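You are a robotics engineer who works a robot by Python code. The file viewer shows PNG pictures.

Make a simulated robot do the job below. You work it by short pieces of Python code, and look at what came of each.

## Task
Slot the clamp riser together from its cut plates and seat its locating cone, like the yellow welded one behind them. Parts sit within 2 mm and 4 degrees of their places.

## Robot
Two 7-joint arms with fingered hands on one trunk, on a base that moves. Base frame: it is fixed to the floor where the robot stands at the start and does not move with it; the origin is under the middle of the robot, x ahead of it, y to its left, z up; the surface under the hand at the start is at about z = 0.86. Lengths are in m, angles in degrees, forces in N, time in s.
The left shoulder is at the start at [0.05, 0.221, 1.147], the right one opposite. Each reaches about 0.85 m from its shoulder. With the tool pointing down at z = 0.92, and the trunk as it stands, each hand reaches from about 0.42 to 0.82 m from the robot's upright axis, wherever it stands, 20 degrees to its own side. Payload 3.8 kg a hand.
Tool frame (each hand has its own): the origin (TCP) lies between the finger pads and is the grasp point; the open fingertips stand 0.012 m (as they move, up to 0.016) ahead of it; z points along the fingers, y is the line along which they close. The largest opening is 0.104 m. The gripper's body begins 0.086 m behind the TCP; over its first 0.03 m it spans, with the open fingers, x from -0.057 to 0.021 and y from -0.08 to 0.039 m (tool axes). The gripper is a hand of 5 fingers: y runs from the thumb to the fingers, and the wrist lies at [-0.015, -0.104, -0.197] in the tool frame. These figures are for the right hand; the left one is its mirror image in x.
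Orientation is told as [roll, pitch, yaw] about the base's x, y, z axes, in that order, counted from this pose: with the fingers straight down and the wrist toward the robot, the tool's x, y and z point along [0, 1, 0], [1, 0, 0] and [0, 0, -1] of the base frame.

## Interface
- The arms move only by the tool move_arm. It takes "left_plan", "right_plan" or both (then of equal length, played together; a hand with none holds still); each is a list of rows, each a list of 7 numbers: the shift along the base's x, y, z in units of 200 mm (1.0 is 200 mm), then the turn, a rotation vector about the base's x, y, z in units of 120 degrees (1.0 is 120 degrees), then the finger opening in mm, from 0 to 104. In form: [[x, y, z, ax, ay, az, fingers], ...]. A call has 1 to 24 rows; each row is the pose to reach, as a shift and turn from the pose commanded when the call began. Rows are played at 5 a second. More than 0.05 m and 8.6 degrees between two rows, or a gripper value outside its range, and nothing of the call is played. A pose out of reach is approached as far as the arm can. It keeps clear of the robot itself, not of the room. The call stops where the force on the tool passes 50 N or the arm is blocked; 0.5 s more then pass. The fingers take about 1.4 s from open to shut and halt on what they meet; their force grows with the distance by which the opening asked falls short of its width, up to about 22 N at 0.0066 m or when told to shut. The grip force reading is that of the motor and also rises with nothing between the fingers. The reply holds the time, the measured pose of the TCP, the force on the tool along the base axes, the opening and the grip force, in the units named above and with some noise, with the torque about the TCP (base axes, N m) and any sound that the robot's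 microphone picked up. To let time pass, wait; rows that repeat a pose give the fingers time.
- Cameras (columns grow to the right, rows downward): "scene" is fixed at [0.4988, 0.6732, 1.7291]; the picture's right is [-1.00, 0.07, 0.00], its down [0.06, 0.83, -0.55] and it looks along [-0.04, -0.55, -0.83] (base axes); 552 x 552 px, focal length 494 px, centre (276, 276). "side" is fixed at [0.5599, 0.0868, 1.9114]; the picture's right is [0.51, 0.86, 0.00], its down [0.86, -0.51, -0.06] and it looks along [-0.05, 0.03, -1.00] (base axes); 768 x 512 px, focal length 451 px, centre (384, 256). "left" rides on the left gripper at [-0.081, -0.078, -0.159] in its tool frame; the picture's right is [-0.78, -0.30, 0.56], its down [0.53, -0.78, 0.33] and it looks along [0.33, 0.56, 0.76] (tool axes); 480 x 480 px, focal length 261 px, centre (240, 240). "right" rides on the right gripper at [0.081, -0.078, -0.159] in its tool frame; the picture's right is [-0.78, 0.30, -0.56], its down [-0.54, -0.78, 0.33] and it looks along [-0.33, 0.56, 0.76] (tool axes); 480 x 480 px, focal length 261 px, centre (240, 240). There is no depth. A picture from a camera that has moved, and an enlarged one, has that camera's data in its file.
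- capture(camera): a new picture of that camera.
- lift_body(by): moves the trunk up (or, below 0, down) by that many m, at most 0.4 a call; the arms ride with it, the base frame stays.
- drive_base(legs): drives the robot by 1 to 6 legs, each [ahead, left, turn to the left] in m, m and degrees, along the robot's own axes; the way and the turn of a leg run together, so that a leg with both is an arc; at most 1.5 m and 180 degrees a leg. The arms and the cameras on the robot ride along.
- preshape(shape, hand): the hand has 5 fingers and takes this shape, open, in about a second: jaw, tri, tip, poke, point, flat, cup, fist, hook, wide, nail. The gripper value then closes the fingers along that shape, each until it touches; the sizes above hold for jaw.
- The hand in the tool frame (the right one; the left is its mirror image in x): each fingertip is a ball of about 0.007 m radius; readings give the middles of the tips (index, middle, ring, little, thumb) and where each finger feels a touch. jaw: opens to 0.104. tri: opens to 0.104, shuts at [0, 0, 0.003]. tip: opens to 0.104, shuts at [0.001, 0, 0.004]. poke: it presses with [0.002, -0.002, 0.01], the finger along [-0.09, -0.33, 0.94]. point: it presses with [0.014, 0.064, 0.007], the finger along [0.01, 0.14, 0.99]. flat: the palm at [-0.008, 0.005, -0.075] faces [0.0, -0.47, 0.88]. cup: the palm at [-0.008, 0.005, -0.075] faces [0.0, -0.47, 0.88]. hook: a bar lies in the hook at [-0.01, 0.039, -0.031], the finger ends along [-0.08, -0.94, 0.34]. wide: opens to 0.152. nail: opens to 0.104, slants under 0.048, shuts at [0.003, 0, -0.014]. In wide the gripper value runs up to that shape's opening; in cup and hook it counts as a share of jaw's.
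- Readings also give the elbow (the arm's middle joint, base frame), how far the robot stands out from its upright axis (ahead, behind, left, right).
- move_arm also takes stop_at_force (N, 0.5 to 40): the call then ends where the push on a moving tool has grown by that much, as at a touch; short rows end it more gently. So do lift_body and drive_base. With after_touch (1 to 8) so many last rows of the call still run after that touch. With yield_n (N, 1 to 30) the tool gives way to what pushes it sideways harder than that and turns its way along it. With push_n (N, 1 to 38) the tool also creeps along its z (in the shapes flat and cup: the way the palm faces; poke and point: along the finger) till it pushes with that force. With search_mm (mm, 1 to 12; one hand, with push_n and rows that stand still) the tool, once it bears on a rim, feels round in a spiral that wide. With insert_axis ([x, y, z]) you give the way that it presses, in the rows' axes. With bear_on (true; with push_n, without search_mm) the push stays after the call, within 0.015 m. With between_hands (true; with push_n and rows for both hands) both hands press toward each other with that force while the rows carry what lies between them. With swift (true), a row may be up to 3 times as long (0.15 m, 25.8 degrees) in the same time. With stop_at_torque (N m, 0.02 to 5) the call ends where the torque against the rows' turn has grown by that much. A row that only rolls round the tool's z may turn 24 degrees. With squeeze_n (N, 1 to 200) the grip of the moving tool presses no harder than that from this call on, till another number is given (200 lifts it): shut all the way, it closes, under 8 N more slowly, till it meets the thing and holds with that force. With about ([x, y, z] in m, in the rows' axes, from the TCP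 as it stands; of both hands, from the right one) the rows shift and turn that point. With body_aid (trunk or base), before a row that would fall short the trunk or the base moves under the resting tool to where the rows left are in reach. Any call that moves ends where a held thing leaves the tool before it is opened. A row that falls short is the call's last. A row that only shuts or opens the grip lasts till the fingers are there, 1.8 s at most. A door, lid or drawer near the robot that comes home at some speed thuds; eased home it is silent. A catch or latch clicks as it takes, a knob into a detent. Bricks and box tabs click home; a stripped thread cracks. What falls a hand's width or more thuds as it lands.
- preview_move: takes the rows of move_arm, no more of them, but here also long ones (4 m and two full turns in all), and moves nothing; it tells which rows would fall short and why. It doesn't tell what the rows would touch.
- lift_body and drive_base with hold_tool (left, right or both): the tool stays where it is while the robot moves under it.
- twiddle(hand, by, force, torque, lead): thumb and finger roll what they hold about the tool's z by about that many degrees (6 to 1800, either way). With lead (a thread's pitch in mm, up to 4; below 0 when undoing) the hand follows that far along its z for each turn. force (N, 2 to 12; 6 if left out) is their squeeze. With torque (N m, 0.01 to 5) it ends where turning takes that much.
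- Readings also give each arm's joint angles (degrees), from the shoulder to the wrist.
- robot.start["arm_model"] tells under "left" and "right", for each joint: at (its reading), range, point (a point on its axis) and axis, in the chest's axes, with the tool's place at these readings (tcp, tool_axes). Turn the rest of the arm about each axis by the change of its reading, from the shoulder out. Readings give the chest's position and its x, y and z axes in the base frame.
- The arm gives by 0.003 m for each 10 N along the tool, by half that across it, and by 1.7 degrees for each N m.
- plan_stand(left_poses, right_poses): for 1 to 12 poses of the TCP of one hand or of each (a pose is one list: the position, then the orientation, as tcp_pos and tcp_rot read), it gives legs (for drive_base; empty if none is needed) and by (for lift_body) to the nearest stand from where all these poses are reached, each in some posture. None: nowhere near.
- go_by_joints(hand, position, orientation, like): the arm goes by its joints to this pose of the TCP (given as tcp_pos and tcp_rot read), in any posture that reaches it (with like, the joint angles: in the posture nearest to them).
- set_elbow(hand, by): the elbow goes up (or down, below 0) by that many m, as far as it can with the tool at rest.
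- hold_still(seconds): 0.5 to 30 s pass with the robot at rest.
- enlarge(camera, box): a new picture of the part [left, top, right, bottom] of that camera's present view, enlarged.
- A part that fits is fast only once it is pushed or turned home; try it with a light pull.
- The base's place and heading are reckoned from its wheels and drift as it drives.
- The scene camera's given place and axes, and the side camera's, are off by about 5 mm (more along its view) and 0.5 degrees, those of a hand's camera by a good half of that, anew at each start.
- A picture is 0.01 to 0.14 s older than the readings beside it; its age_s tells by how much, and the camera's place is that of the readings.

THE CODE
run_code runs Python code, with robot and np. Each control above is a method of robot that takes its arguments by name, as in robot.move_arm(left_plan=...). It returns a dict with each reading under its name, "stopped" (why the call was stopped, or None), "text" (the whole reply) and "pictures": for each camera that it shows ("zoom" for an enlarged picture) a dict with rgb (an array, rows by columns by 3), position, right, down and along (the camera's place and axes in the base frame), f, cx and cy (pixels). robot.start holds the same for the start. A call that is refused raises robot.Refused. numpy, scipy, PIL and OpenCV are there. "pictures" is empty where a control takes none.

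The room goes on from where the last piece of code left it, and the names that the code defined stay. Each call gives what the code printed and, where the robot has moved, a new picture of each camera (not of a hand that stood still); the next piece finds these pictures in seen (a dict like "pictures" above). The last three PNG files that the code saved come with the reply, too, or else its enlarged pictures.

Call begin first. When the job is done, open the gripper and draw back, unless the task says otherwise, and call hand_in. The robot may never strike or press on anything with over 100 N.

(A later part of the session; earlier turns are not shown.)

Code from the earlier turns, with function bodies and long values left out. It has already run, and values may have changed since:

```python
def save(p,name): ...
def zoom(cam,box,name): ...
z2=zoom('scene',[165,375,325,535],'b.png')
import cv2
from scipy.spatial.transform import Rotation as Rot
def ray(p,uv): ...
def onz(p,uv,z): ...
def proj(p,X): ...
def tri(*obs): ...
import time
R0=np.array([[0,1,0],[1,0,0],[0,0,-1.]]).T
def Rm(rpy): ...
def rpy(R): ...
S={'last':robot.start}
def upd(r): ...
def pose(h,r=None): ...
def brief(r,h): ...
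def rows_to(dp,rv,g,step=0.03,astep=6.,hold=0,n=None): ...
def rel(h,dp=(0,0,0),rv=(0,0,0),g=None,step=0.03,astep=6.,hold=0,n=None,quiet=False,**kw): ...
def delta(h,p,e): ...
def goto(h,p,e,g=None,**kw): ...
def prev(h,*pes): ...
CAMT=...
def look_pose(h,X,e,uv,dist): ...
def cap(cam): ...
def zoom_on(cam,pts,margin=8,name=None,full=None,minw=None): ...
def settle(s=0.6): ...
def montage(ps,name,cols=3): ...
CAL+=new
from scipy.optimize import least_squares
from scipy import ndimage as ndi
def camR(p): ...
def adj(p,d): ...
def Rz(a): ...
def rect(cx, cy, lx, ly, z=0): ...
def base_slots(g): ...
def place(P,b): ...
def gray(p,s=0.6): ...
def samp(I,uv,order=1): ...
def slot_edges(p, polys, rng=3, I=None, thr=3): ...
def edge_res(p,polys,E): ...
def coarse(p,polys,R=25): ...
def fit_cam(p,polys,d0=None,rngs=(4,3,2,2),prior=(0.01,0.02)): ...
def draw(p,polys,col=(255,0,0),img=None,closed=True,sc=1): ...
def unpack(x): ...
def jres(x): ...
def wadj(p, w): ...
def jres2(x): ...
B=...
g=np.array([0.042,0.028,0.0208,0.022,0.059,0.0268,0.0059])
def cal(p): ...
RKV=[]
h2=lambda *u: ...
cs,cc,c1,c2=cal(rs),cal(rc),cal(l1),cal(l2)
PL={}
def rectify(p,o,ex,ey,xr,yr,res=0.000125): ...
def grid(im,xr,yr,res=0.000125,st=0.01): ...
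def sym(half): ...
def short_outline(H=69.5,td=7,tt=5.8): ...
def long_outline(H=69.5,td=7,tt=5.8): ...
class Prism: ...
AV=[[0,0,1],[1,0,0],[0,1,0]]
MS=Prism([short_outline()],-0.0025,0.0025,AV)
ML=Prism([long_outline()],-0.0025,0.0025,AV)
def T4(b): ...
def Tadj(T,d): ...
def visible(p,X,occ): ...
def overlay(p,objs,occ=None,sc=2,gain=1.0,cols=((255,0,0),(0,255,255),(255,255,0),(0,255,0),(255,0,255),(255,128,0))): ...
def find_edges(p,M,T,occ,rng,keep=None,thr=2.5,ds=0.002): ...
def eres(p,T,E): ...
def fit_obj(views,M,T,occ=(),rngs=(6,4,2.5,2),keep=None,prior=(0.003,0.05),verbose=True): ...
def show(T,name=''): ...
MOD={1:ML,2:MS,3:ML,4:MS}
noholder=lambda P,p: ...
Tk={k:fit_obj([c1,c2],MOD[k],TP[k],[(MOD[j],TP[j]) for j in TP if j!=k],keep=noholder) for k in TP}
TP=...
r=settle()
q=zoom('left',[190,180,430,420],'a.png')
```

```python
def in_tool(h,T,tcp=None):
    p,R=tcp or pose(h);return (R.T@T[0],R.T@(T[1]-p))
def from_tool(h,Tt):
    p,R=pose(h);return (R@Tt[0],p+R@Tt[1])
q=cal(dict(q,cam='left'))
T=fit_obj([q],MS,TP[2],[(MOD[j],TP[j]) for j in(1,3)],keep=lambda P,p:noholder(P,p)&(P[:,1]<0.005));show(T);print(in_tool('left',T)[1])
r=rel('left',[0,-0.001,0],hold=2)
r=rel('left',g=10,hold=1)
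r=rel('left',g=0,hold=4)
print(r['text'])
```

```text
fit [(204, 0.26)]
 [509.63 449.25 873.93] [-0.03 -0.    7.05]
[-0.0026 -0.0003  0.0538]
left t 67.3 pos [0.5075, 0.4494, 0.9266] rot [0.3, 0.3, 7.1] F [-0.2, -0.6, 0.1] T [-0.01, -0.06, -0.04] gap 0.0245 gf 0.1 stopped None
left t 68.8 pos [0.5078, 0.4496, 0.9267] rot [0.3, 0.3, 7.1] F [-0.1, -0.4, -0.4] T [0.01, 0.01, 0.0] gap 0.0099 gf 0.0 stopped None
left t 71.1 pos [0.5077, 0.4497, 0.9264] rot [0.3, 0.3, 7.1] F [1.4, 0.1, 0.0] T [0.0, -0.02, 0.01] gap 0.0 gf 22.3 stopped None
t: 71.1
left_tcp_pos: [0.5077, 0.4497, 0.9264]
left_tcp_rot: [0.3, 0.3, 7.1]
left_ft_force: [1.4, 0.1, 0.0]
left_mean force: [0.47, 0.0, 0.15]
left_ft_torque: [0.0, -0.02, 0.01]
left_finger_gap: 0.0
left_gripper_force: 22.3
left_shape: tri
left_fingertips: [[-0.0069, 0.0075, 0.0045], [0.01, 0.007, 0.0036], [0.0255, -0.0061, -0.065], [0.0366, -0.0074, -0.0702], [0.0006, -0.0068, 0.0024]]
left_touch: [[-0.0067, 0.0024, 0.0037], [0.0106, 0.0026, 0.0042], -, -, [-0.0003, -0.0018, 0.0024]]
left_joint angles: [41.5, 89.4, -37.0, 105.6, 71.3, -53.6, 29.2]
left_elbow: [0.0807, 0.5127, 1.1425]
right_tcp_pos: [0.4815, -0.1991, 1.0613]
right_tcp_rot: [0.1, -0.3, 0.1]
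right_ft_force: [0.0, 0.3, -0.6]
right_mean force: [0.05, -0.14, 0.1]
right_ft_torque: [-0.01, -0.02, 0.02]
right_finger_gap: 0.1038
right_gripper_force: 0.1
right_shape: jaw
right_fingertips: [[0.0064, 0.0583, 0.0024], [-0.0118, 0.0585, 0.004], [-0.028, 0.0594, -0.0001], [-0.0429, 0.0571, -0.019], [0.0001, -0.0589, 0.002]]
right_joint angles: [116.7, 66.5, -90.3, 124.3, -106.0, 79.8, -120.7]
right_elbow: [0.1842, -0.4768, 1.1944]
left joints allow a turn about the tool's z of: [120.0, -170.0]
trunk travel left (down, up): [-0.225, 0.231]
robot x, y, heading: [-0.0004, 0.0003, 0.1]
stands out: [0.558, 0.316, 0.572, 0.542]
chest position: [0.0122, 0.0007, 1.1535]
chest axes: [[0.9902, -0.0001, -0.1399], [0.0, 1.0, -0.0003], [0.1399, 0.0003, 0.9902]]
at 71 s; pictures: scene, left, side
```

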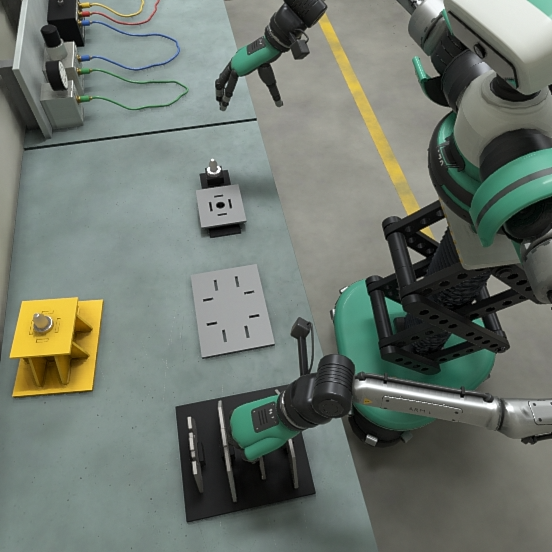

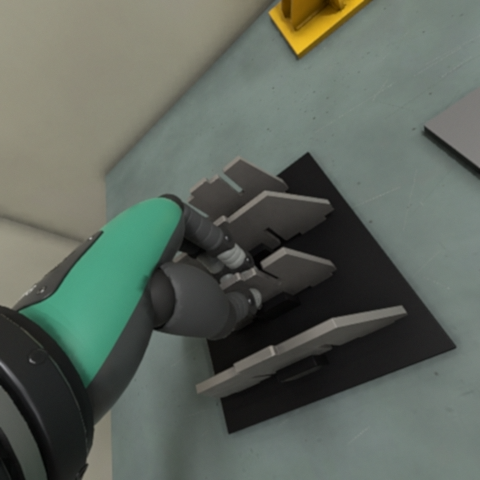

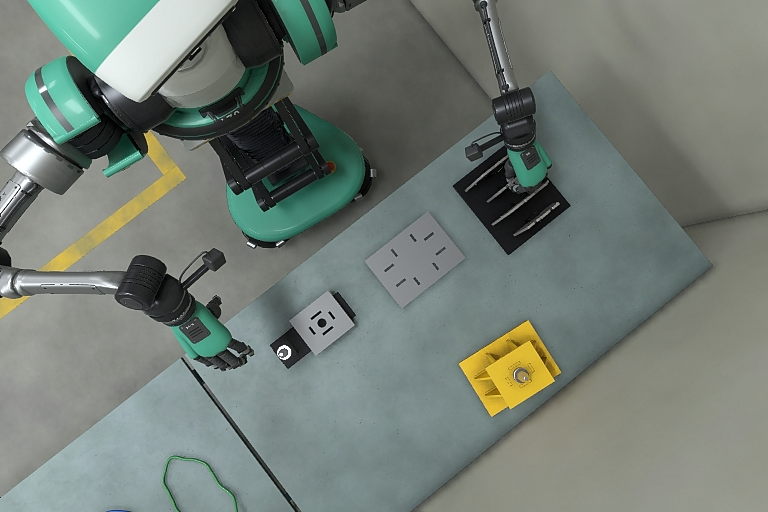

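```python
BOXL=[205,205,365,365]
def own(box=BOXL): return cal(dict(robot.enlarge(camera='left',box=box)['pictures']['zoom'],cam='left',tcp=pose('left')))
ownkeep=lambda P,p:(P[:,1]<-0.016)
q=own();T=fit_obj([q],MS,TP[2],[(MOD[j],TP[j]) for j in(1,3)],keep=lambda P,p:noholder(P,p)&ownkeep(P,p),rngs=(10,6,4,2));show(T);HT=in_tool('left',T);print(HT[1])
r=rel('left',[0,0,0.03],step=0.003,hold=3,stop_at_force=12)
r=settle();print(r['left_mean force'],r['left_touch'])
q2=own();T=fit_obj([q2],MS,from_tool('left',HT),[(MOD[j],TP[j]) for j in(1,3)],keep=ownkeep,rngs=(10,6,4,2));show(T);HT=in_tool('left',T);print(HT[1])
montage([overlay(q2,[(MS,T)])],'a.png',1)
```

```text
fit [(179, 0.23)]
 [508.85 448.36 872.74] [0.13 0.48 8.38]
[-0.0018  0.0013  0.0536]
left t 73.9 pos [0.5093, 0.4505, 0.9581] rot [0.3, 0.3, 7.1] F [-0.7, 0.3, -2.3] T [-0.03, -0.01, 0.02] gap 0.0 gf 21.6 stopped None
[-0.04, 0.15, -2.74] [[-0.0076, 0.003, 0.004], [0.006, 0.003, 0.0036], None, None, [0.0002, -0.0017, 0.0022]]
  fit [(96, 0.39)]
 [508.99 449.75 888.63] [-2.35  7.44 12.97]
[-0.0011  0.0001  0.0694]
at 75 s; pictures: scene, left, side, a.png
```

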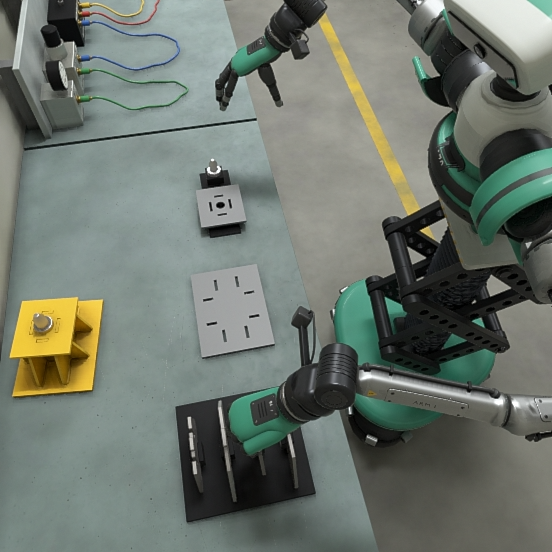

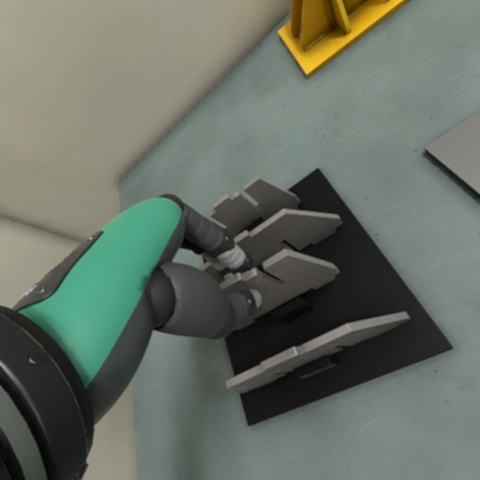

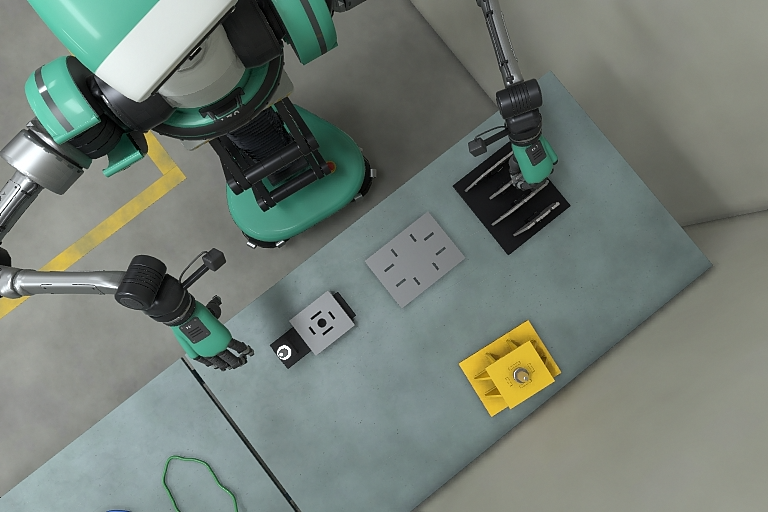

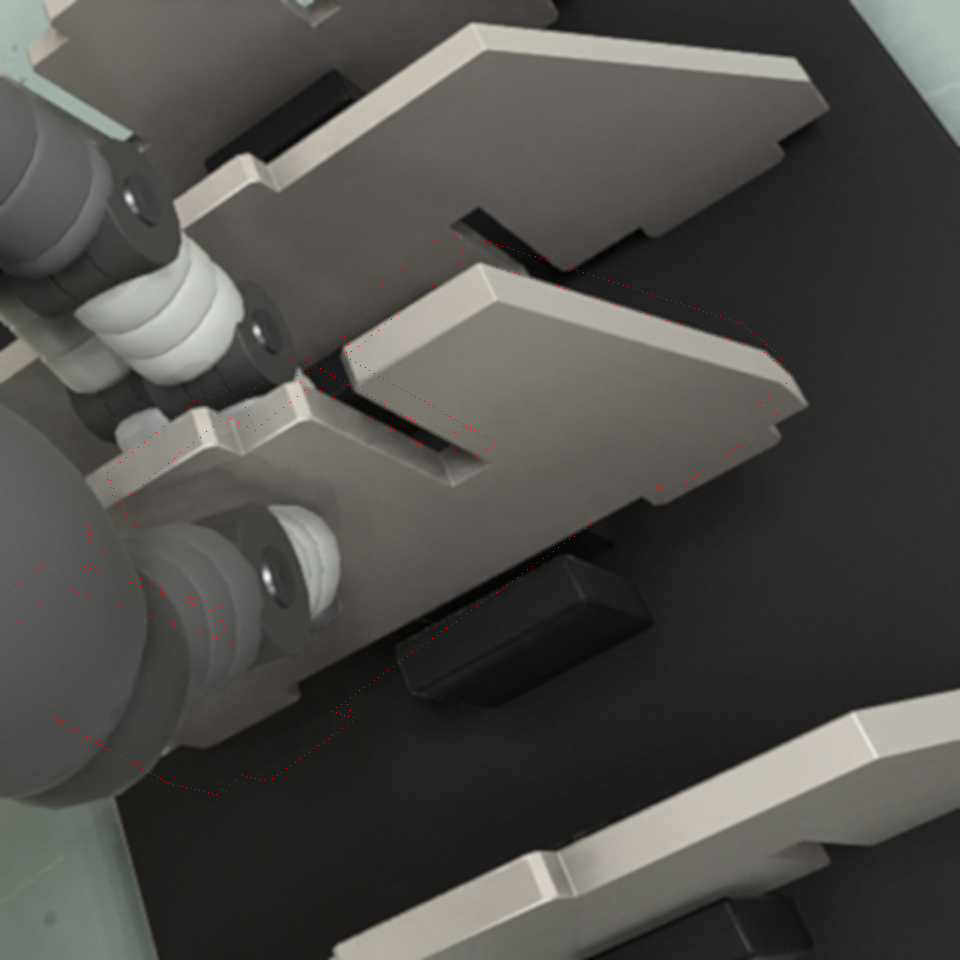

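```python
from scipy.optimize import differential_evolution, minimize
def grads(p,s):
    k='_g%g'%s
    if k not in p:
        I=np.log(np.asarray(p['rgb']).astype(float)+20)
        gx=np.stack([ndi.gaussian_filter(I[...,c],1,order=(0,1)) for c in range(3)]);gy=np.stack([ndi.gaussian_filter(I[...,c],1,order=(1,0)) for c in range(3)])
        a,b,c=(gx*gx).mean(0),(gx*gy).mean(0),(gy*gy).mean(0);n=a+c+0.02**2
        p[k]=[ndi.gaussian_filter(v/n,s) for v in(a,b,c)]
    return p[k]
def search(views,M,T,occ=(),keep=None,piv=(0,0,0.052),rng=(0.003,0.003,0.003,4,8,5),s=2.5,seed=0):
    P,D=M.samples(0.003);piv=np.array(piv);sets=[]
    for p in views:
        v=visible(p,P@T[0].T+T[1],[(M,T)]+list(occ))
        if keep is not None:v&=keep(P,p)
        sets.append((p,P[v],D[v],grads(p,s)))
    def mk(x):
        R=Rot.from_rotvec(np.radians(x[3:])).as_matrix();return (T[0]@R,T[1]+T[0]@(x[:3]+piv-R@piv))
    def sc(x):
        R,t=mk(x);tot=0
        for p,P_,D_,(a,b,c) in sets:
            X=P_@R.T+t;U=proj(p,X);d=proj(p,X+D_@R.T*1e-4)-U;d/=np.linalg.norm(d,axis=1)[:,None]+1e-12
            H,W=a.shape;i=np.clip(U.astype(int),0,[W-1,H-1]);ins=(i==U.astype(int)).all(1);ix=(i[:,1],i[:,0])
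            nx,ny=-d[:,1],d[:,0]
            tot+=(np.clip((a[ix]-c[ix])*(nx*nx-ny*ny)+4*b[ix]*nx*ny,0,None)*ins).sum()
        return -tot
    o=differential_evolution(sc,[(-r_,r_) for r_ in rng],popsize=20,maxiter=70,tol=1e-3,seed=seed,polish=False)
    return mk(o.x)
def ownkeep(P,p): return (P[:,1]<-0.016)|((P[:,2]<0.001)&(P[:,1]<0.045))|((P[:,2]>0.069)&(P[:,1]<0.005))
T0=from_tool('left',in_tool('left',TP[2],q['tcp']))
t0=time.time();T=search([q2],MS,T0,keep=ownkeep);print(time.time()-t0);show(T)
T=fit_obj([q2],MS,T,keep=ownkeep,rngs=(4,2.5,2));show(T);HT=in_tool('left',T);print(HT[1])
montage([overlay(q2,[(MS,T)])],'a.png',1)
```

```text
2.489844560623169
 [507.27 449.02 902.39] [-0.09  2.02  6.85]
  fit [(241, 0.22)]
 [507.28 448.78 902.42] [-0.33  2.08  6.62]
[-0.0018 -0.0018  0.0556]
at 75 s; pictures: a.png
```

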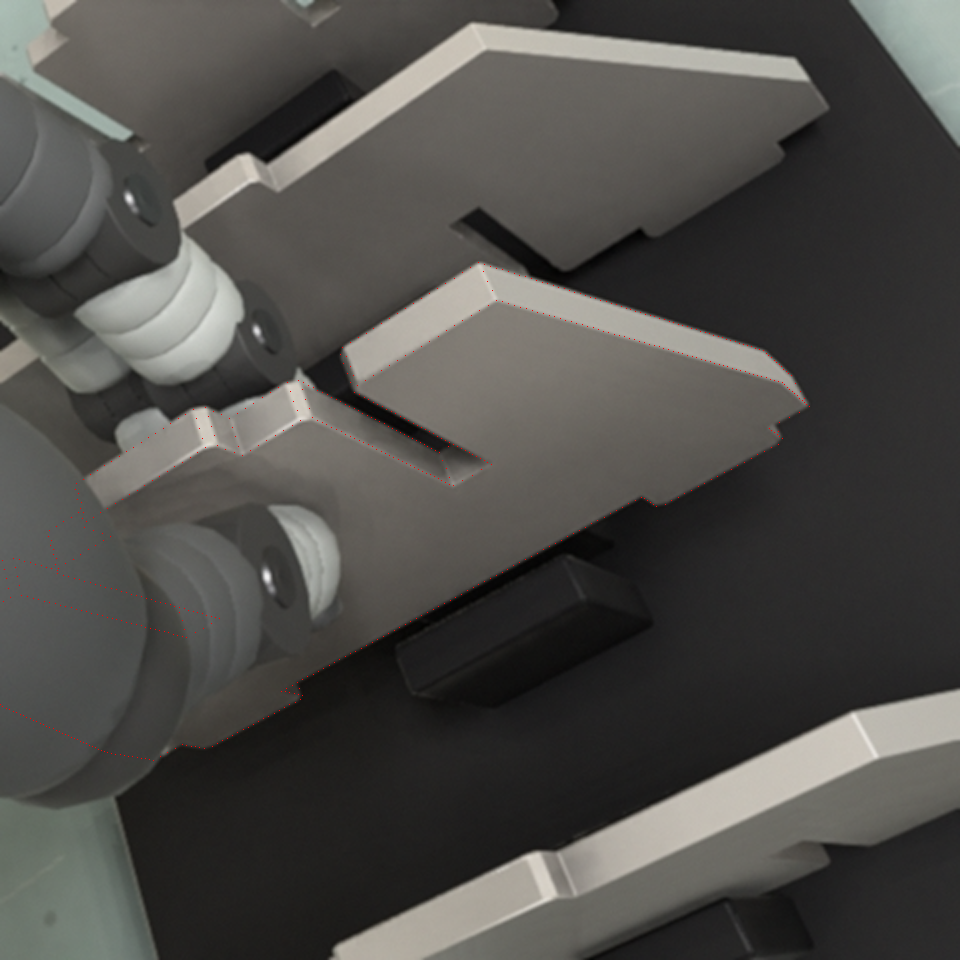

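```python
TB=T4(B)
def target(x,y,yaw,z=0.0,TB_=None):
    Rb,tb=TB_ or TB;return (Rb@Rz(yaw),tb+Rb@np.array([x,y,z]))
def tcp_for(Tt,HT):
    R=Tt[0]@HT[0].T;return Tt[1]-R@HT[1],R
r=rel('left',[0,0,0.08],step=0.012)
p,R=tcp_for(target(0,-0.028,-90,0.11),HT);print(p,rpy(R))
r=goto('left',p,R,step=0.02,astep=5,hold=1)
rng=np.random.default_rng(0)
box=place([[a*0.06,b*0.08,0] for a in(-1,1) for b in(-1,1)]+[[a*0.045,b*0.05,0.085] for a in(-1,1) for b in(-1,1)],B)
def virt(h,p,R):
    c=CAMT[h];return dict(position=p+R@c['p'],right=R@c['r'],down=R@c['d'],along=R@c['a'],f=261,cx=240,cy=240)
cands=[]
for i in range(150000):
    e=[rng.uniform(-30,40),rng.uniform(-50,10),rng.uniform(-10,50)];p=np.array([rng.uniform(.42,.65),rng.uniform(-.15,.03),rng.uniform(.97,1.05)])
    v=virt('right',p,Rm(e));u=proj(v,box)
    if u.min()<8 or u[:,0].max()>225 or u[:,1].max()>340:continue
    d=place([0,0,0.03],B)-v['position'];cands.append((np.degrees(np.arcsin(-d[2]/np.linalg.norm(d))),np.degrees(np.arctan2(d[1],d[0])),np.linalg.norm(d),*p,*e))
cands=np.array(cands);print(len(cands))
c=cands[(cands[:,1]>45)&(cands[:,1]<60)&(cands[:,2]<0.32)];print(c[np.argsort(c[:,0])[:10]])
```

```text
left t 76.5 pos [0.5112, 0.4499, 1.0394] rot [0.3, 0.3, 7.2] F [0.1, 0.2, -2.0] T [0.02, -0.02, -0.02] gap 0.0 gf 21.5 stopped None
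[0.5515 0.1513 1.0316] [  0.6043  -1.7818 -82.001 ]
left t 80.7 pos [0.5516, 0.1506, 1.0316] rot [0.7, -2.2, -82.2] F [0.0, -0.4, -2.7] T [0.0, -0.03, -0.03] gap 0.0 gf 22.3 stopped None
21525
[[ 39.9504  55.4168   0.319    0.5557  -0.0064   0.975   -6.8376 -13.5454  48.1286]
 [ 40.0995  49.0353   0.3155   0.543   -0.0072   0.9807 -15.4931  -8.5683  49.7834]
 [ 42.8663  59.5699   0.3192   0.559    0.0186   0.975    7.0975 -16.7472  43.8438]
 [ 46.447   52.0152   0.3099   0.5386   0.0182   0.9701   0.5217  -6.1195  43.5567]
 [ 46.5963  47.4146   0.3147   0.5372   0.0253   0.9862  -3.8585  -9.3605  44.2431]
 [ 46.8189  45.6396   0.3175   0.5276   0.0268   0.9851   1.865  -11.6677  36.175 ]
 [ 47.6972  52.8762   0.3171   0.5433   0.0165   0.9817   4.7663 -10.1794  36.0179]
 [ 48.1891  45.6269   0.3184   0.5123  -0.0136   0.9809  -6.417    2.7022  34.4824]
 [ 48.4267  48.0299   0.3003   0.5373   0.0091   0.9719  -5.1488  -1.6738  39.1237]
 [ 49.685   46.4401   0.3079   0.5479   0.0267   0.9941  -8.8297  -5.3944  45.5734]]
at 81 s; pictures: scene, left, side
```

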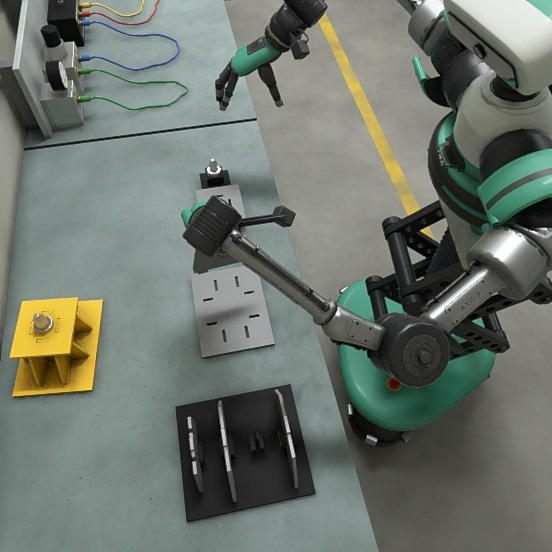

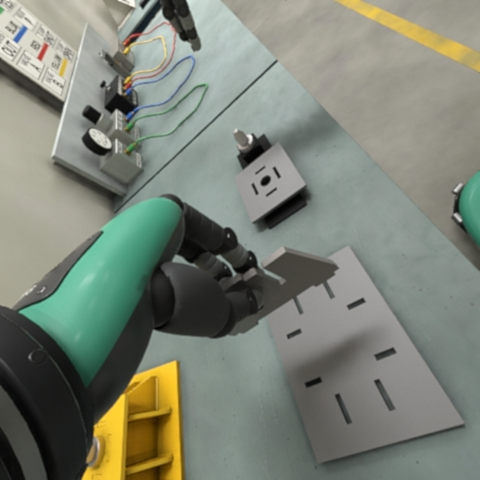

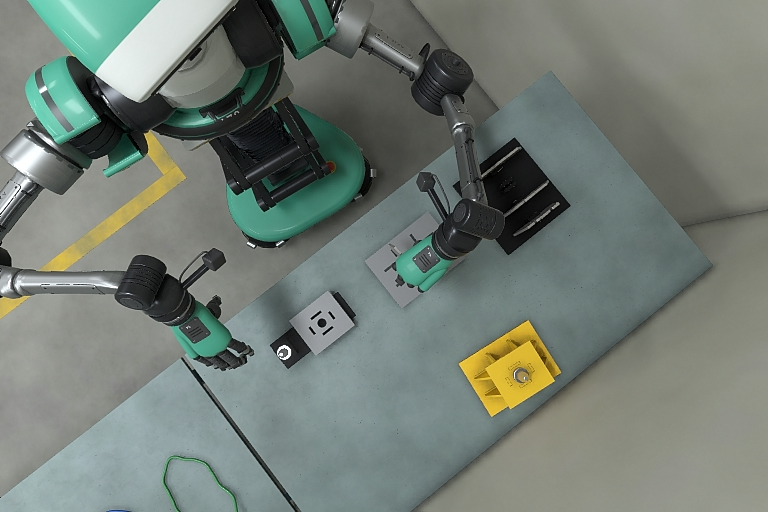

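```python
p,R=tcp_for(target(0,-0.028,-90,0.022),HT)
r=goto('left',p,R,step=0.012,hold=1)
OBS=([0.545,-0.015,0.98],[-7,-13,45])
prev('right',([0.52,-0.06,1.03],[-4,-8,35]),OBS)
r=goto('right',[0.52,-0.06,1.03],[-4,-8,35],g=30)
r=goto('right',*OBS,step=0.015,hold=2)
r=settle(1.0);brief(r,'left');print(r['right_joint angles'])
```

```text
left t 82.7 pos [0.5481, 0.1519, 0.9438] rot [0.3, -1.5, -82.2] F [-0.2, 0.0, -2.7] T [0.01, -0.01, -0.01] gap 0.0 gf 21.6 stopped None
every row is in reach
right fingertips at the last pose, as now bent (base frame): [[0.581, 0.029, 0.988], [0.594, 0.017, 0.989], [0.605, 0.005, 0.995], [0.609, -0.009, 1.015], [0.505, -0.057, 0.964]]
right t 84.5 pos [0.52, -0.0619, 1.0292] rot [-4.2, -7.6, 35.0] F [0.3, 0.2, -0.5] T [0.03, -0.01, -0.02] gap 0.0291 gf 0.0 stopped None
right t 86.1 pos [0.5454, -0.0166, 0.9803] rot [-6.8, -13.1, 44.9] F [0.0, -0.4, -0.1] T [-0.01, 0.02, 0.01] gap 0.0298 gf 0.0 stopped None
left t 87.1 pos [0.5499, 0.1515, 0.9433] rot [0.4, -1.5, -82.0] F [0.5, 0.7, -2.5] T [0.01, 0.03, 0.02] gap 0.0 gf 22.0 stopped None
[101.5, 44.2, -94.0, 111.2, -119.9, 45.5, -145.7]
at 87 s; pictures: scene, right, left, side
```

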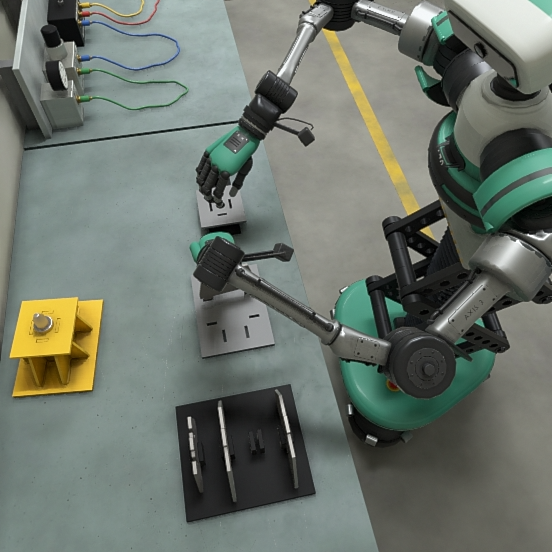

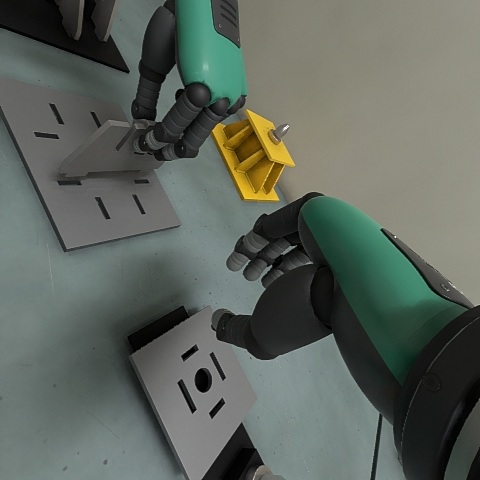

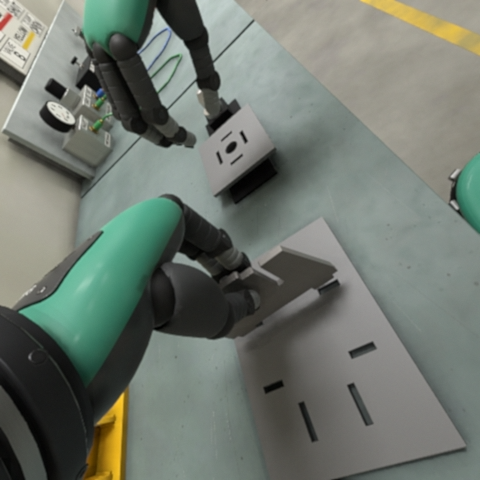

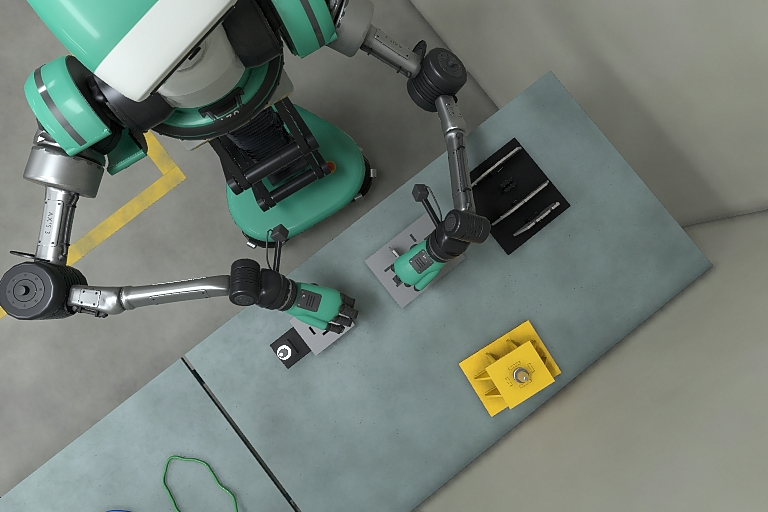

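```python
polys=[place(P,B) for P in base_slots(g)]
VV=[adj(p,fit_cam(p,polys,None)[0]) for p in CAL]
dims=np.array([0.139,0.189,0.008])
for it in range(3):
    MB=Prism([rect(0,0,dims[0],dims[1])[:,:2]]+[P[:,:2] for P in base_slots(g)],-dims[2],0,np.eye(3))
    Es=[find_edges(p,MB,TB,[],3 if it==0 else 2,keep=lambda P,p:(abs(P[:,0])>0.06)|(abs(P[:,1])>0.085)|(P[:,2]<-0.007)) for p in VV]
    def f(x):
        o=[]
        for p,E in zip(VV,Es):
            E=E.copy();out=(abs(E[:,0])>0.06)|(abs(E[:,1])>0.085);E[out,:2]*=x[:2]/dims[:2];E[:,2]*=x[2]/dims[2];o.append(eres(p,TB,E))
        return np.concatenate(o)
    dims=least_squares(f,dims,loss='cauchy',f_scale=0.5,x_scale=1e-3).x;print(dims*1000)
MB=Prism([rect(0,0,dims[0],dims[1])[:,:2]]+[P[:,:2] for P in base_slots(g)],-dims[2],0,np.eye(3))
def rebase(p,Tfit,Tref):
    R=Tref[0]@Tfit[0].T;q=dict(p);q['position']=Tref[1]+R@(p['position']-Tfit[1])
    for k in('right','down','along'):q[k]=R@p[k]
    return q
def shot(cam,box):
    z=dict(robot.enlarge(camera=cam,box=box)['pictures']['zoom'],cam=cam)
    if cam in('left','right'):z['tcp']=pose(cam)
    return cal(z)
def rel_to(T,Tr): return (Tr[0].T@T[0],Tr[0].T@(T[1]-Tr[1]))
def comp(Ta,Tb): return (Ta[0]@Tb[0],Ta[1]+Ta[0]@Tb[1])
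def basefit(v,occ,keep=None,T0=None):
    T0=T0 or TB
    T=search([v],MB,T0,occ,keep,piv=(0,0,0),rng=(0.003,0.003,0.002,0.3,0.3,0.6),s=2)
    return fit_obj([v],MB,T,occ,rngs=(3,2,1.5),keep=keep,prior=(0.002,0.004))
vl=shot('left',[215,205,475,465]);vr=shot('right',[10,75,190,255])
Tp=from_tool('left',HT)
bl=basefit(vl,[(MS,Tp)]);br=basefit(vr,[(MS,Tp)]);show(bl,'base by left');show(br,'base by right')
vl2,vr2=rebase(vl,bl,TB),rebase(vr,br,TB)
def bothkeep(P,p):
    if p['cam']=='left':return ownkeep(P,p)
    return (P[:,1]<-0.024)|(P[:,2]<0.015)
Tp=comp(TB,rel_to(Tp,bl))
T=search([vl2,vr2],MS,Tp,keep=bothkeep,rng=(0.002,0.002,0.002,2,4,3));T=fit_obj([vl2,vr2],MS,T,keep=bothkeep,rngs=(3,2,1.5))
tg=target(0,-0.028,-90)
show(rel_to(T,tg),'both')
for v in(vl2,vr2):show(rel_to(fit_obj([v],MS,T,keep=bothkeep,rngs=(2,1.5)),tg),v['cam'])
montage([overlay(v,[(MS,T),(MB,TB)]) for v in(vl2,vr2)],'a.png',2)
```

```text
[139.7919 189.6873   7.4845]
[139.8126 189.6944   7.4867]
[139.8127 189.6961   7.4851]
  fit [(503, 0.24)]
  fit [(593, 0.1)]
base by left [546.4  178.69 865.88] [-0.12 -0.3   7.52]
base by right [545.85 179.51 866.77] [0.01 0.1  7.42]
  fit [(229, 0.41), (180, 0.18)]
both [-2.12 -1.19 22.58] [-1.29  3.64  4.65]
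  fit [(232, 0.24)]
left [-2.12 -1.12 22.68] [-1.48  3.77  4.62]
  fit [(179, 0.15)]
right [-2.91 -0.65 21.37] [-1.38  3.44  4.71]
at 87 s; pictures: a.png
```

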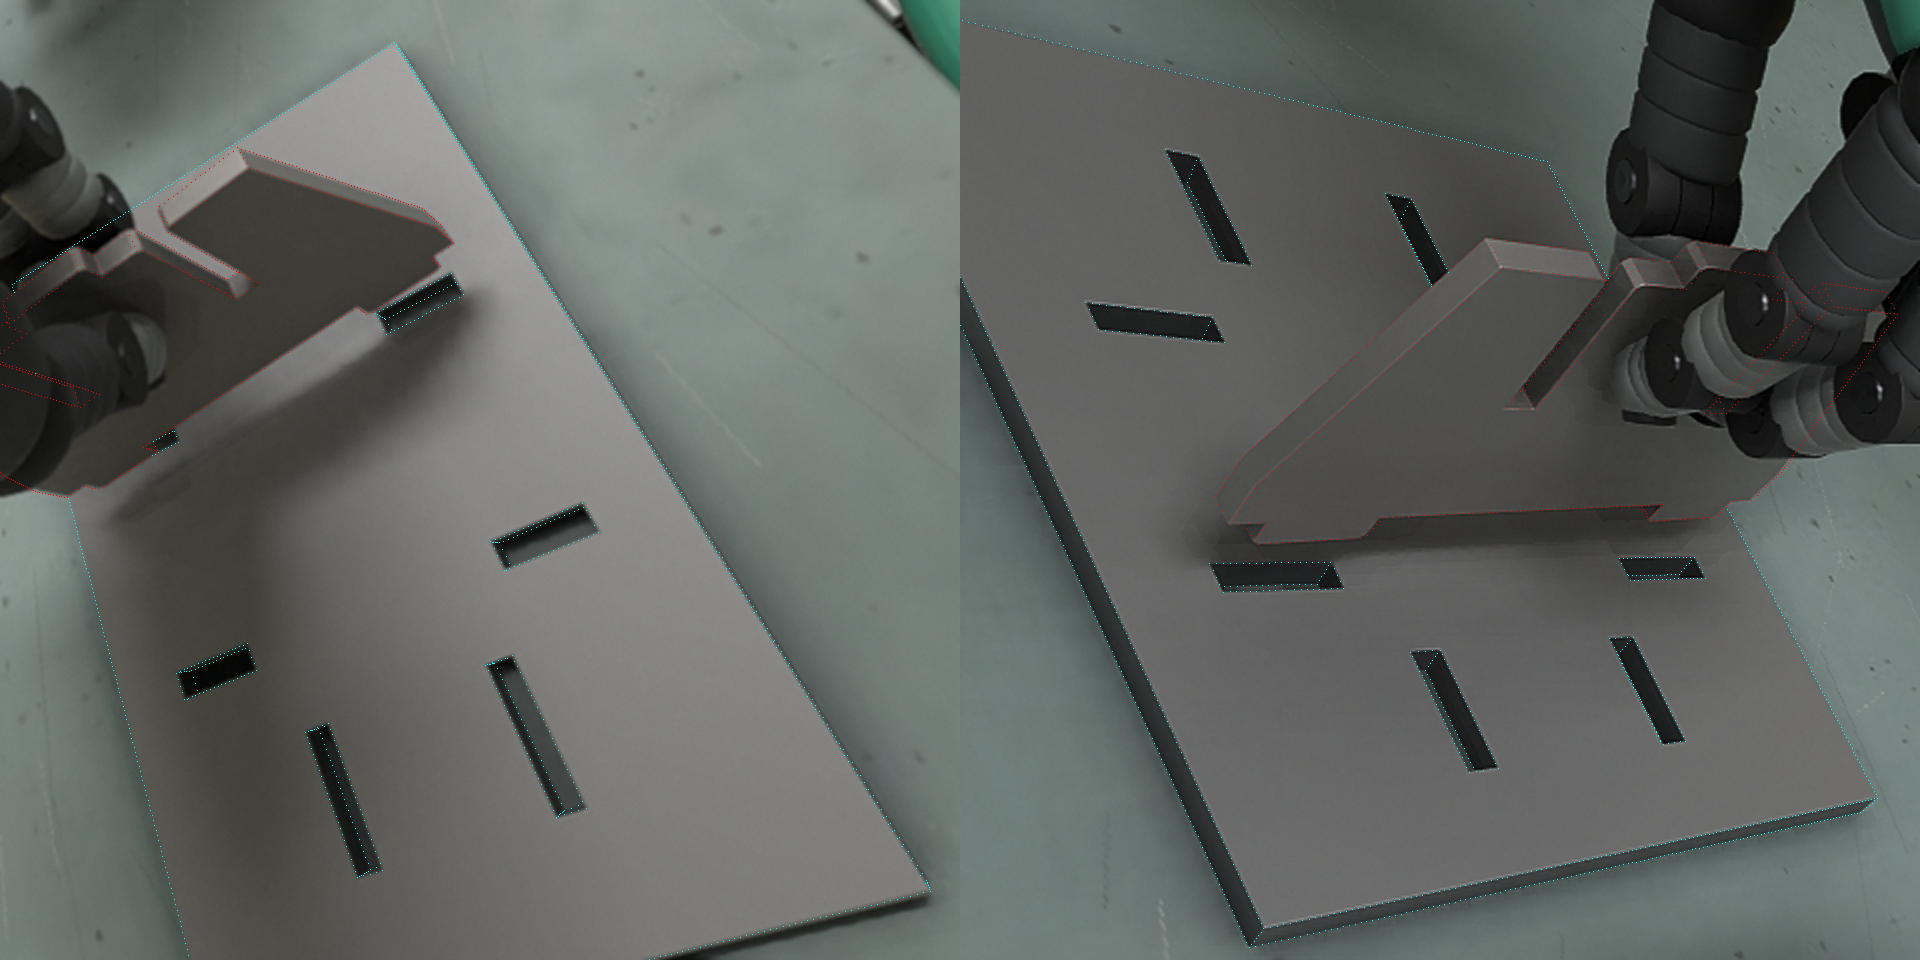

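```python
def measure(M,HT,tg,occ=(),boxl=[215,205,475,465],boxr=[10,75,190,255],keep=bothkeep,rng=(0.002,0.002,0.002,2,4,3),img='a.png',refit=True):
    Tp=from_tool('left',HT)
    vl=shot('left',boxl);vr=shot('right',boxr)
    bl=basefit(vl,[(M,Tp)]+list(occ));br=basefit(vr,[(M,Tp)]+list(occ))
    vs=[rebase(vl,bl,TB),rebase(vr,br,TB)]
    Tp=comp(TB,rel_to(Tp,bl))
    T=search(vs,M,Tp,occ,keep=keep,rng=rng);T=fit_obj(vs,M,T,occ,keep=keep,rngs=(3,2,1.5))
    show(bl,'base(left)');show(br,'base(right)');show(rel_to(T,tg),'PLATE-TARGET')
    if img:montage([overlay(v,[(M,T),(MB,TB)]+list(occ)) for v in vs],img,2)
    Tw=comp(bl,rel_to(T,TB));HT2=in_tool('left',Tw);show((R0@HT2[0],R0@HT2[1]),'in hand')
    S['views']=vs
    return T,HT2,bl
HT=in_tool('left',comp(bl,rel_to(T,TB)));show((R0@HT[0],R0@HT[1]),'in hand')
print(S['last']['left_fingertips'],S['last']['left_touch'])
r=settle(3);print(r['left_fingertips'],r['left_touch'])
T,HT,bl=measure(MS,HT,tg,img=None)
```

```text
in hand [ -3.03  -1.58 -54.73] [-1.3   5.02  4.16]
[[-0.0047, 0.0068, 0.0043], [0.0106, 0.0061, 0.0038], [0.0245, -0.0044, -0.0662], [0.037, -0.0061, -0.071], [0.0008, -0.0071, 0.0025]] [[-0.0051, 0.0032, 0.0039], [0.01, 0.0015, 0.0028], None, None, [0.0019, -0.0018, 0.0034]]
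[[-0.0087, 0.0041, 0.0026], [0.0078, 0.0089, 0.0046], [0.0245, -0.0044, -0.0662], [0.037, -0.0061, -0.071], [0.0071, -0.0061, 0.0025]] [[-0.0074, -0.0001, 0.0023], [0.0095, 0.0048, 0.0037], None, None, [0.0064, -0.001, 0.0038]]
  fit [(487, 0.25)]
  fit [(570, 0.11)]
  fit [(61, 0.69), (38, 0.7)]
base(left) [546.42 178.72 865.75] [-0.23 -0.42  7.51]
base(right) [545.87 179.47 866.77] [0.01 0.1  7.43]
PLATE-TARGET [-2.85 -3.05 23.19] [-4.07  1.98  2.03]
in hand [ -3.83  -3.47 -54.18] [-4.01  3.24  1.53]
at 90 s; pictures: scene, side, 146_zoom.png, 147_zoom.png
```

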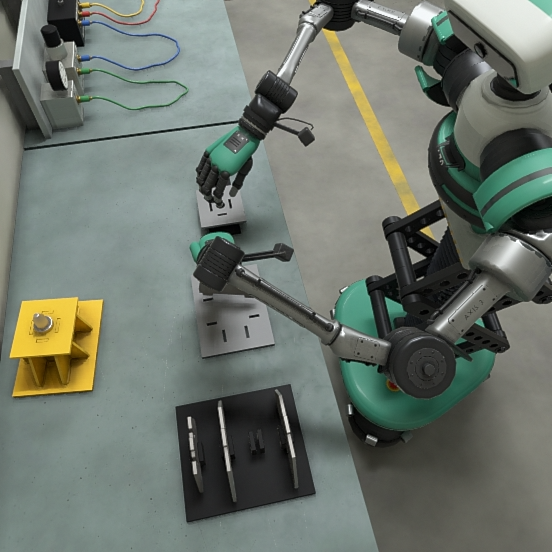

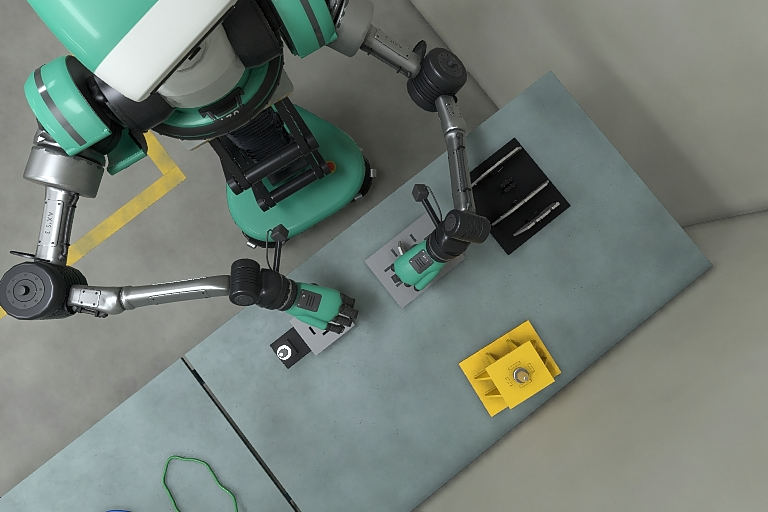

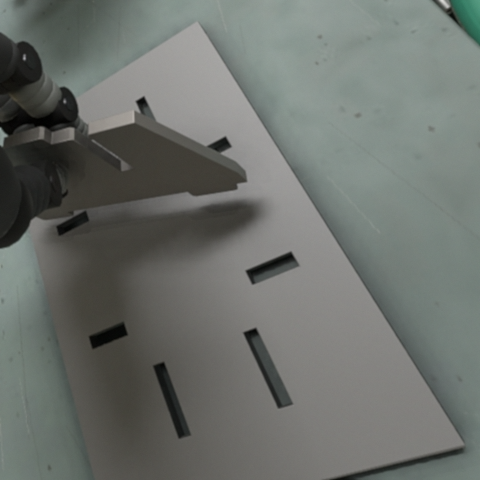

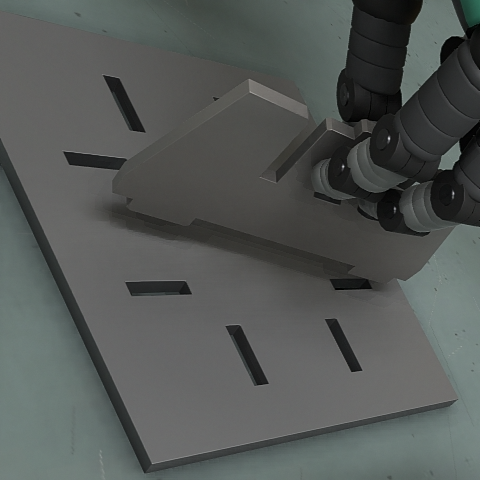

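```python
def tips(r,h='left'):
    f=np.array(r[h+'_fingertips'])*1000
    print(r['t'],'gf',r[h+'_gripper_force'],'gap',r[h+'_finger_gap'],'I',f[0],'M',f[1],'T',f[4],'touch',[i for i,t in enumerate(r.get(h+'_touch') or []) if t],r.get(h+'_mean force'))
for i in range(4): tips(settle(0.5))
```

```text
90.6 gf 21.8 gap 0.0 I [-9.8  5.   3.4] M [9.  9.2 4.9] T [ 6.8 -5.8  2.1] touch [0, 1, 4] [0.34, 0.18, -2.85]
91.1 gf 21.9 gap 0.0 I [-9.6  7.7  4.9] M [8.1 6.3 3.6] T [ 2.2 -7.4  3.1] touch [0, 1, 4] [-0.07, -0.15, -2.75]
91.6 gf 21.7 gap 0.0 I [-10.9   8.6   5.1] M [9.  3.9 2.4] T [-5.2 -7.4  3.3] touch [0, 1, 4] [-0.18, -0.21, -2.78]
92.2 gf 22.5 gap 0.0 I [-9.3  8.4  2.8] M [11.   3.9  2. ] T [-5.2 -7.4  3.3] touch [0, 1, 4] [-0.1, -0.01, -2.82]
at 92 s; pictures: scene, side
```

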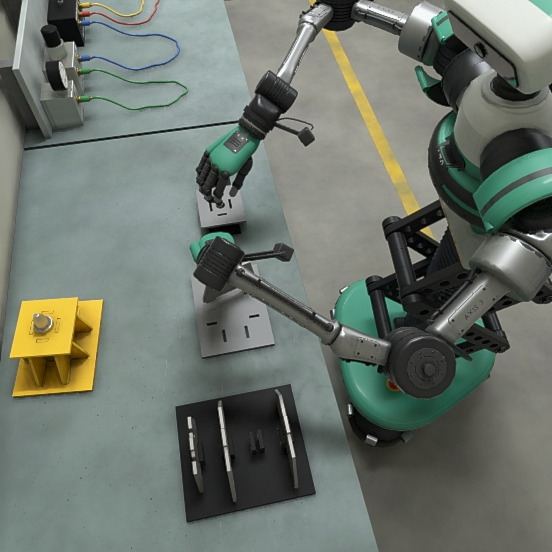

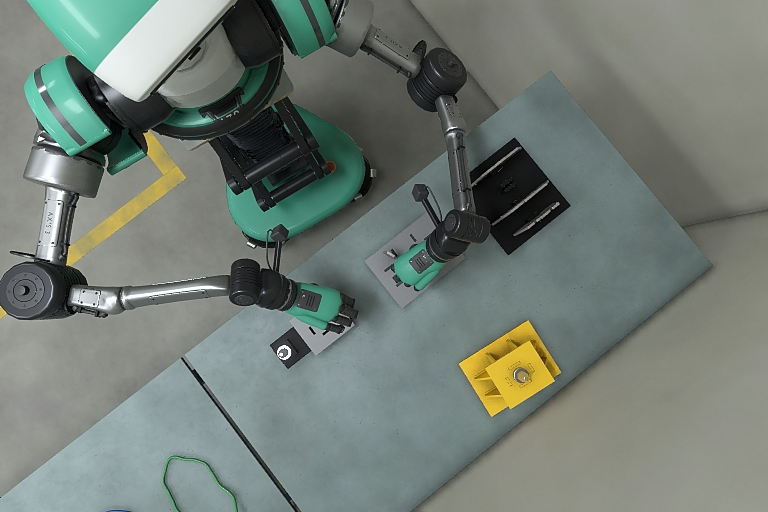

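```python
r=rel('left',g=0,hold=1,squeeze_n=11);tips(r)
for i in range(6): tips(settle(0.5))
```

```text
left t 93.0 pos [0.55, 0.1515, 0.9433] rot [0.4, -1.5, -82.0] F [0.1, 0.2, -2.5] T [0.01, -0.02, 0.02] gap 0.0 gf 11.4 stopped None
93.0 gf 11.4 gap 0.0 I [-9.5  8.4  4. ] M [10.4  5.7  3.4] T [-3.4 -7.2  3.2] touch [0, 1, 4] [0.14, -0.15, -2.97]
93.6 gf 11.2 gap 0.0 I [-8.6  7.3  3.9] M [10.1  7.4  4.9] T [-1.9 -7.5  3.9] touch [0, 1, 4] [-0.02, 0.29, -2.79]
94.1 gf 10.3 gap 0.0 I [-9.3  7.2  5.4] M [8.7 6.9 3.2] T [-1.9 -7.5  3.9] touch [0, 1, 4] [-0.07, 0.22, -2.7]
94.6 gf 11.5 gap 0.0 I [-9.3  7.2  5.4] M [8.7 6.9 3.2] T [-1.2 -7.5  3. ] touch [0, 1, 4] [-0.08, 0.04, -2.89]
95.1 gf 10.9 gap 0.0 I [-9.   7.1  4.3] M [8.7 6.9 3.2] T [-1.2 -7.5  3. ] touch [0, 1, 4] [0.13, 0.17, -2.93]
95.6 gf 11.1 gap 0.0 I [-9.   7.1  4.3] M [8.7 6.9 3.2] T [-1.2 -7.5  3. ] touch [0, 1, 4] [0.31, 0.08, -3.12]
96.1 gf 11.0 gap 0.0 I [-9.   7.1  4.3] M [8.7 6.9 3.2] T [-1.2 -7.5  3. ] touch [0, 1, 4] [0.05, -0.5, -2.86]
at 96 s; pictures: scene, side
```

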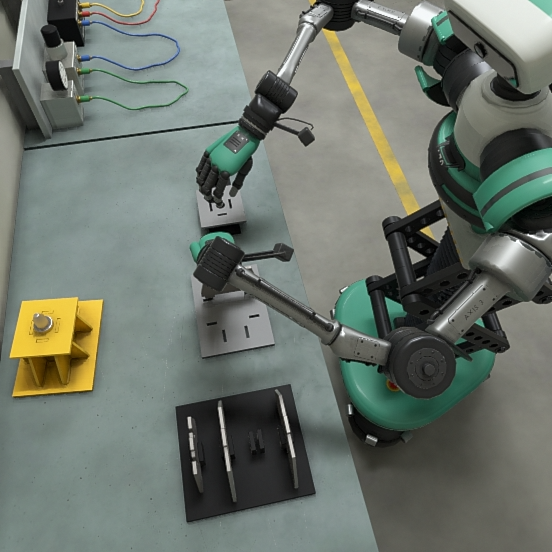

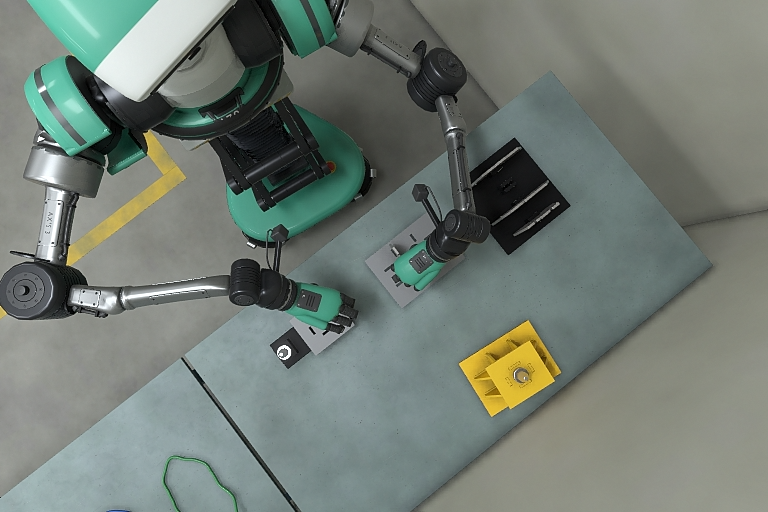

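```python
HT0=in_tool('left',TP[2],q['tcp'])
T,HT,bl=measure(MS,HT0,tg,img=None,rng=(0.004,0.004,0.004,5,8,7))
tips(settle(1.5))
T,HT,bl=measure(MS,HT,tg)
```

```text
fit [(511, 0.25)]
  fit [(581, 0.11)]
  fit [(226, 0.37), (174, 0.4)]
base(left) [546.37 178.67 865.75] [-0.23 -0.42  7.51]
base(right) [545.88 179.48 866.74] [0.   0.1  7.42]
PLATE-TARGET [-1.62 -4.71 19.57] [ 0.01  2.34 -0.26]
in hand [ -2.67  -5.29 -57.82] [ 0.01  3.61 -0.75]
97.6 gf 10.9 gap 0.0 I [-9.   7.1  4.3] M [8.7 6.9 3.2] T [-1.2 -7.5  3. ] touch [0, 1, 4] [0.04, -0.12, -2.59]
  fit [(482, 0.29)]
  fit [(590, 0.1)]
  fit [(191, 0.46), (181, 0.25)]
base(left) [546.44 178.63 865.6 ] [-0.42 -0.86  7.51]
base(right) [545.89 179.48 866.73] [0.   0.09 7.42]
PLATE-TARGET [-1.87 -4.69 19.16] [ 0.2   2.02 -0.12]
in hand [ -2.95  -5.35 -58.33] [ 0.65  3.11 -0.61]
at 98 s; pictures: scene, side, a.png
```

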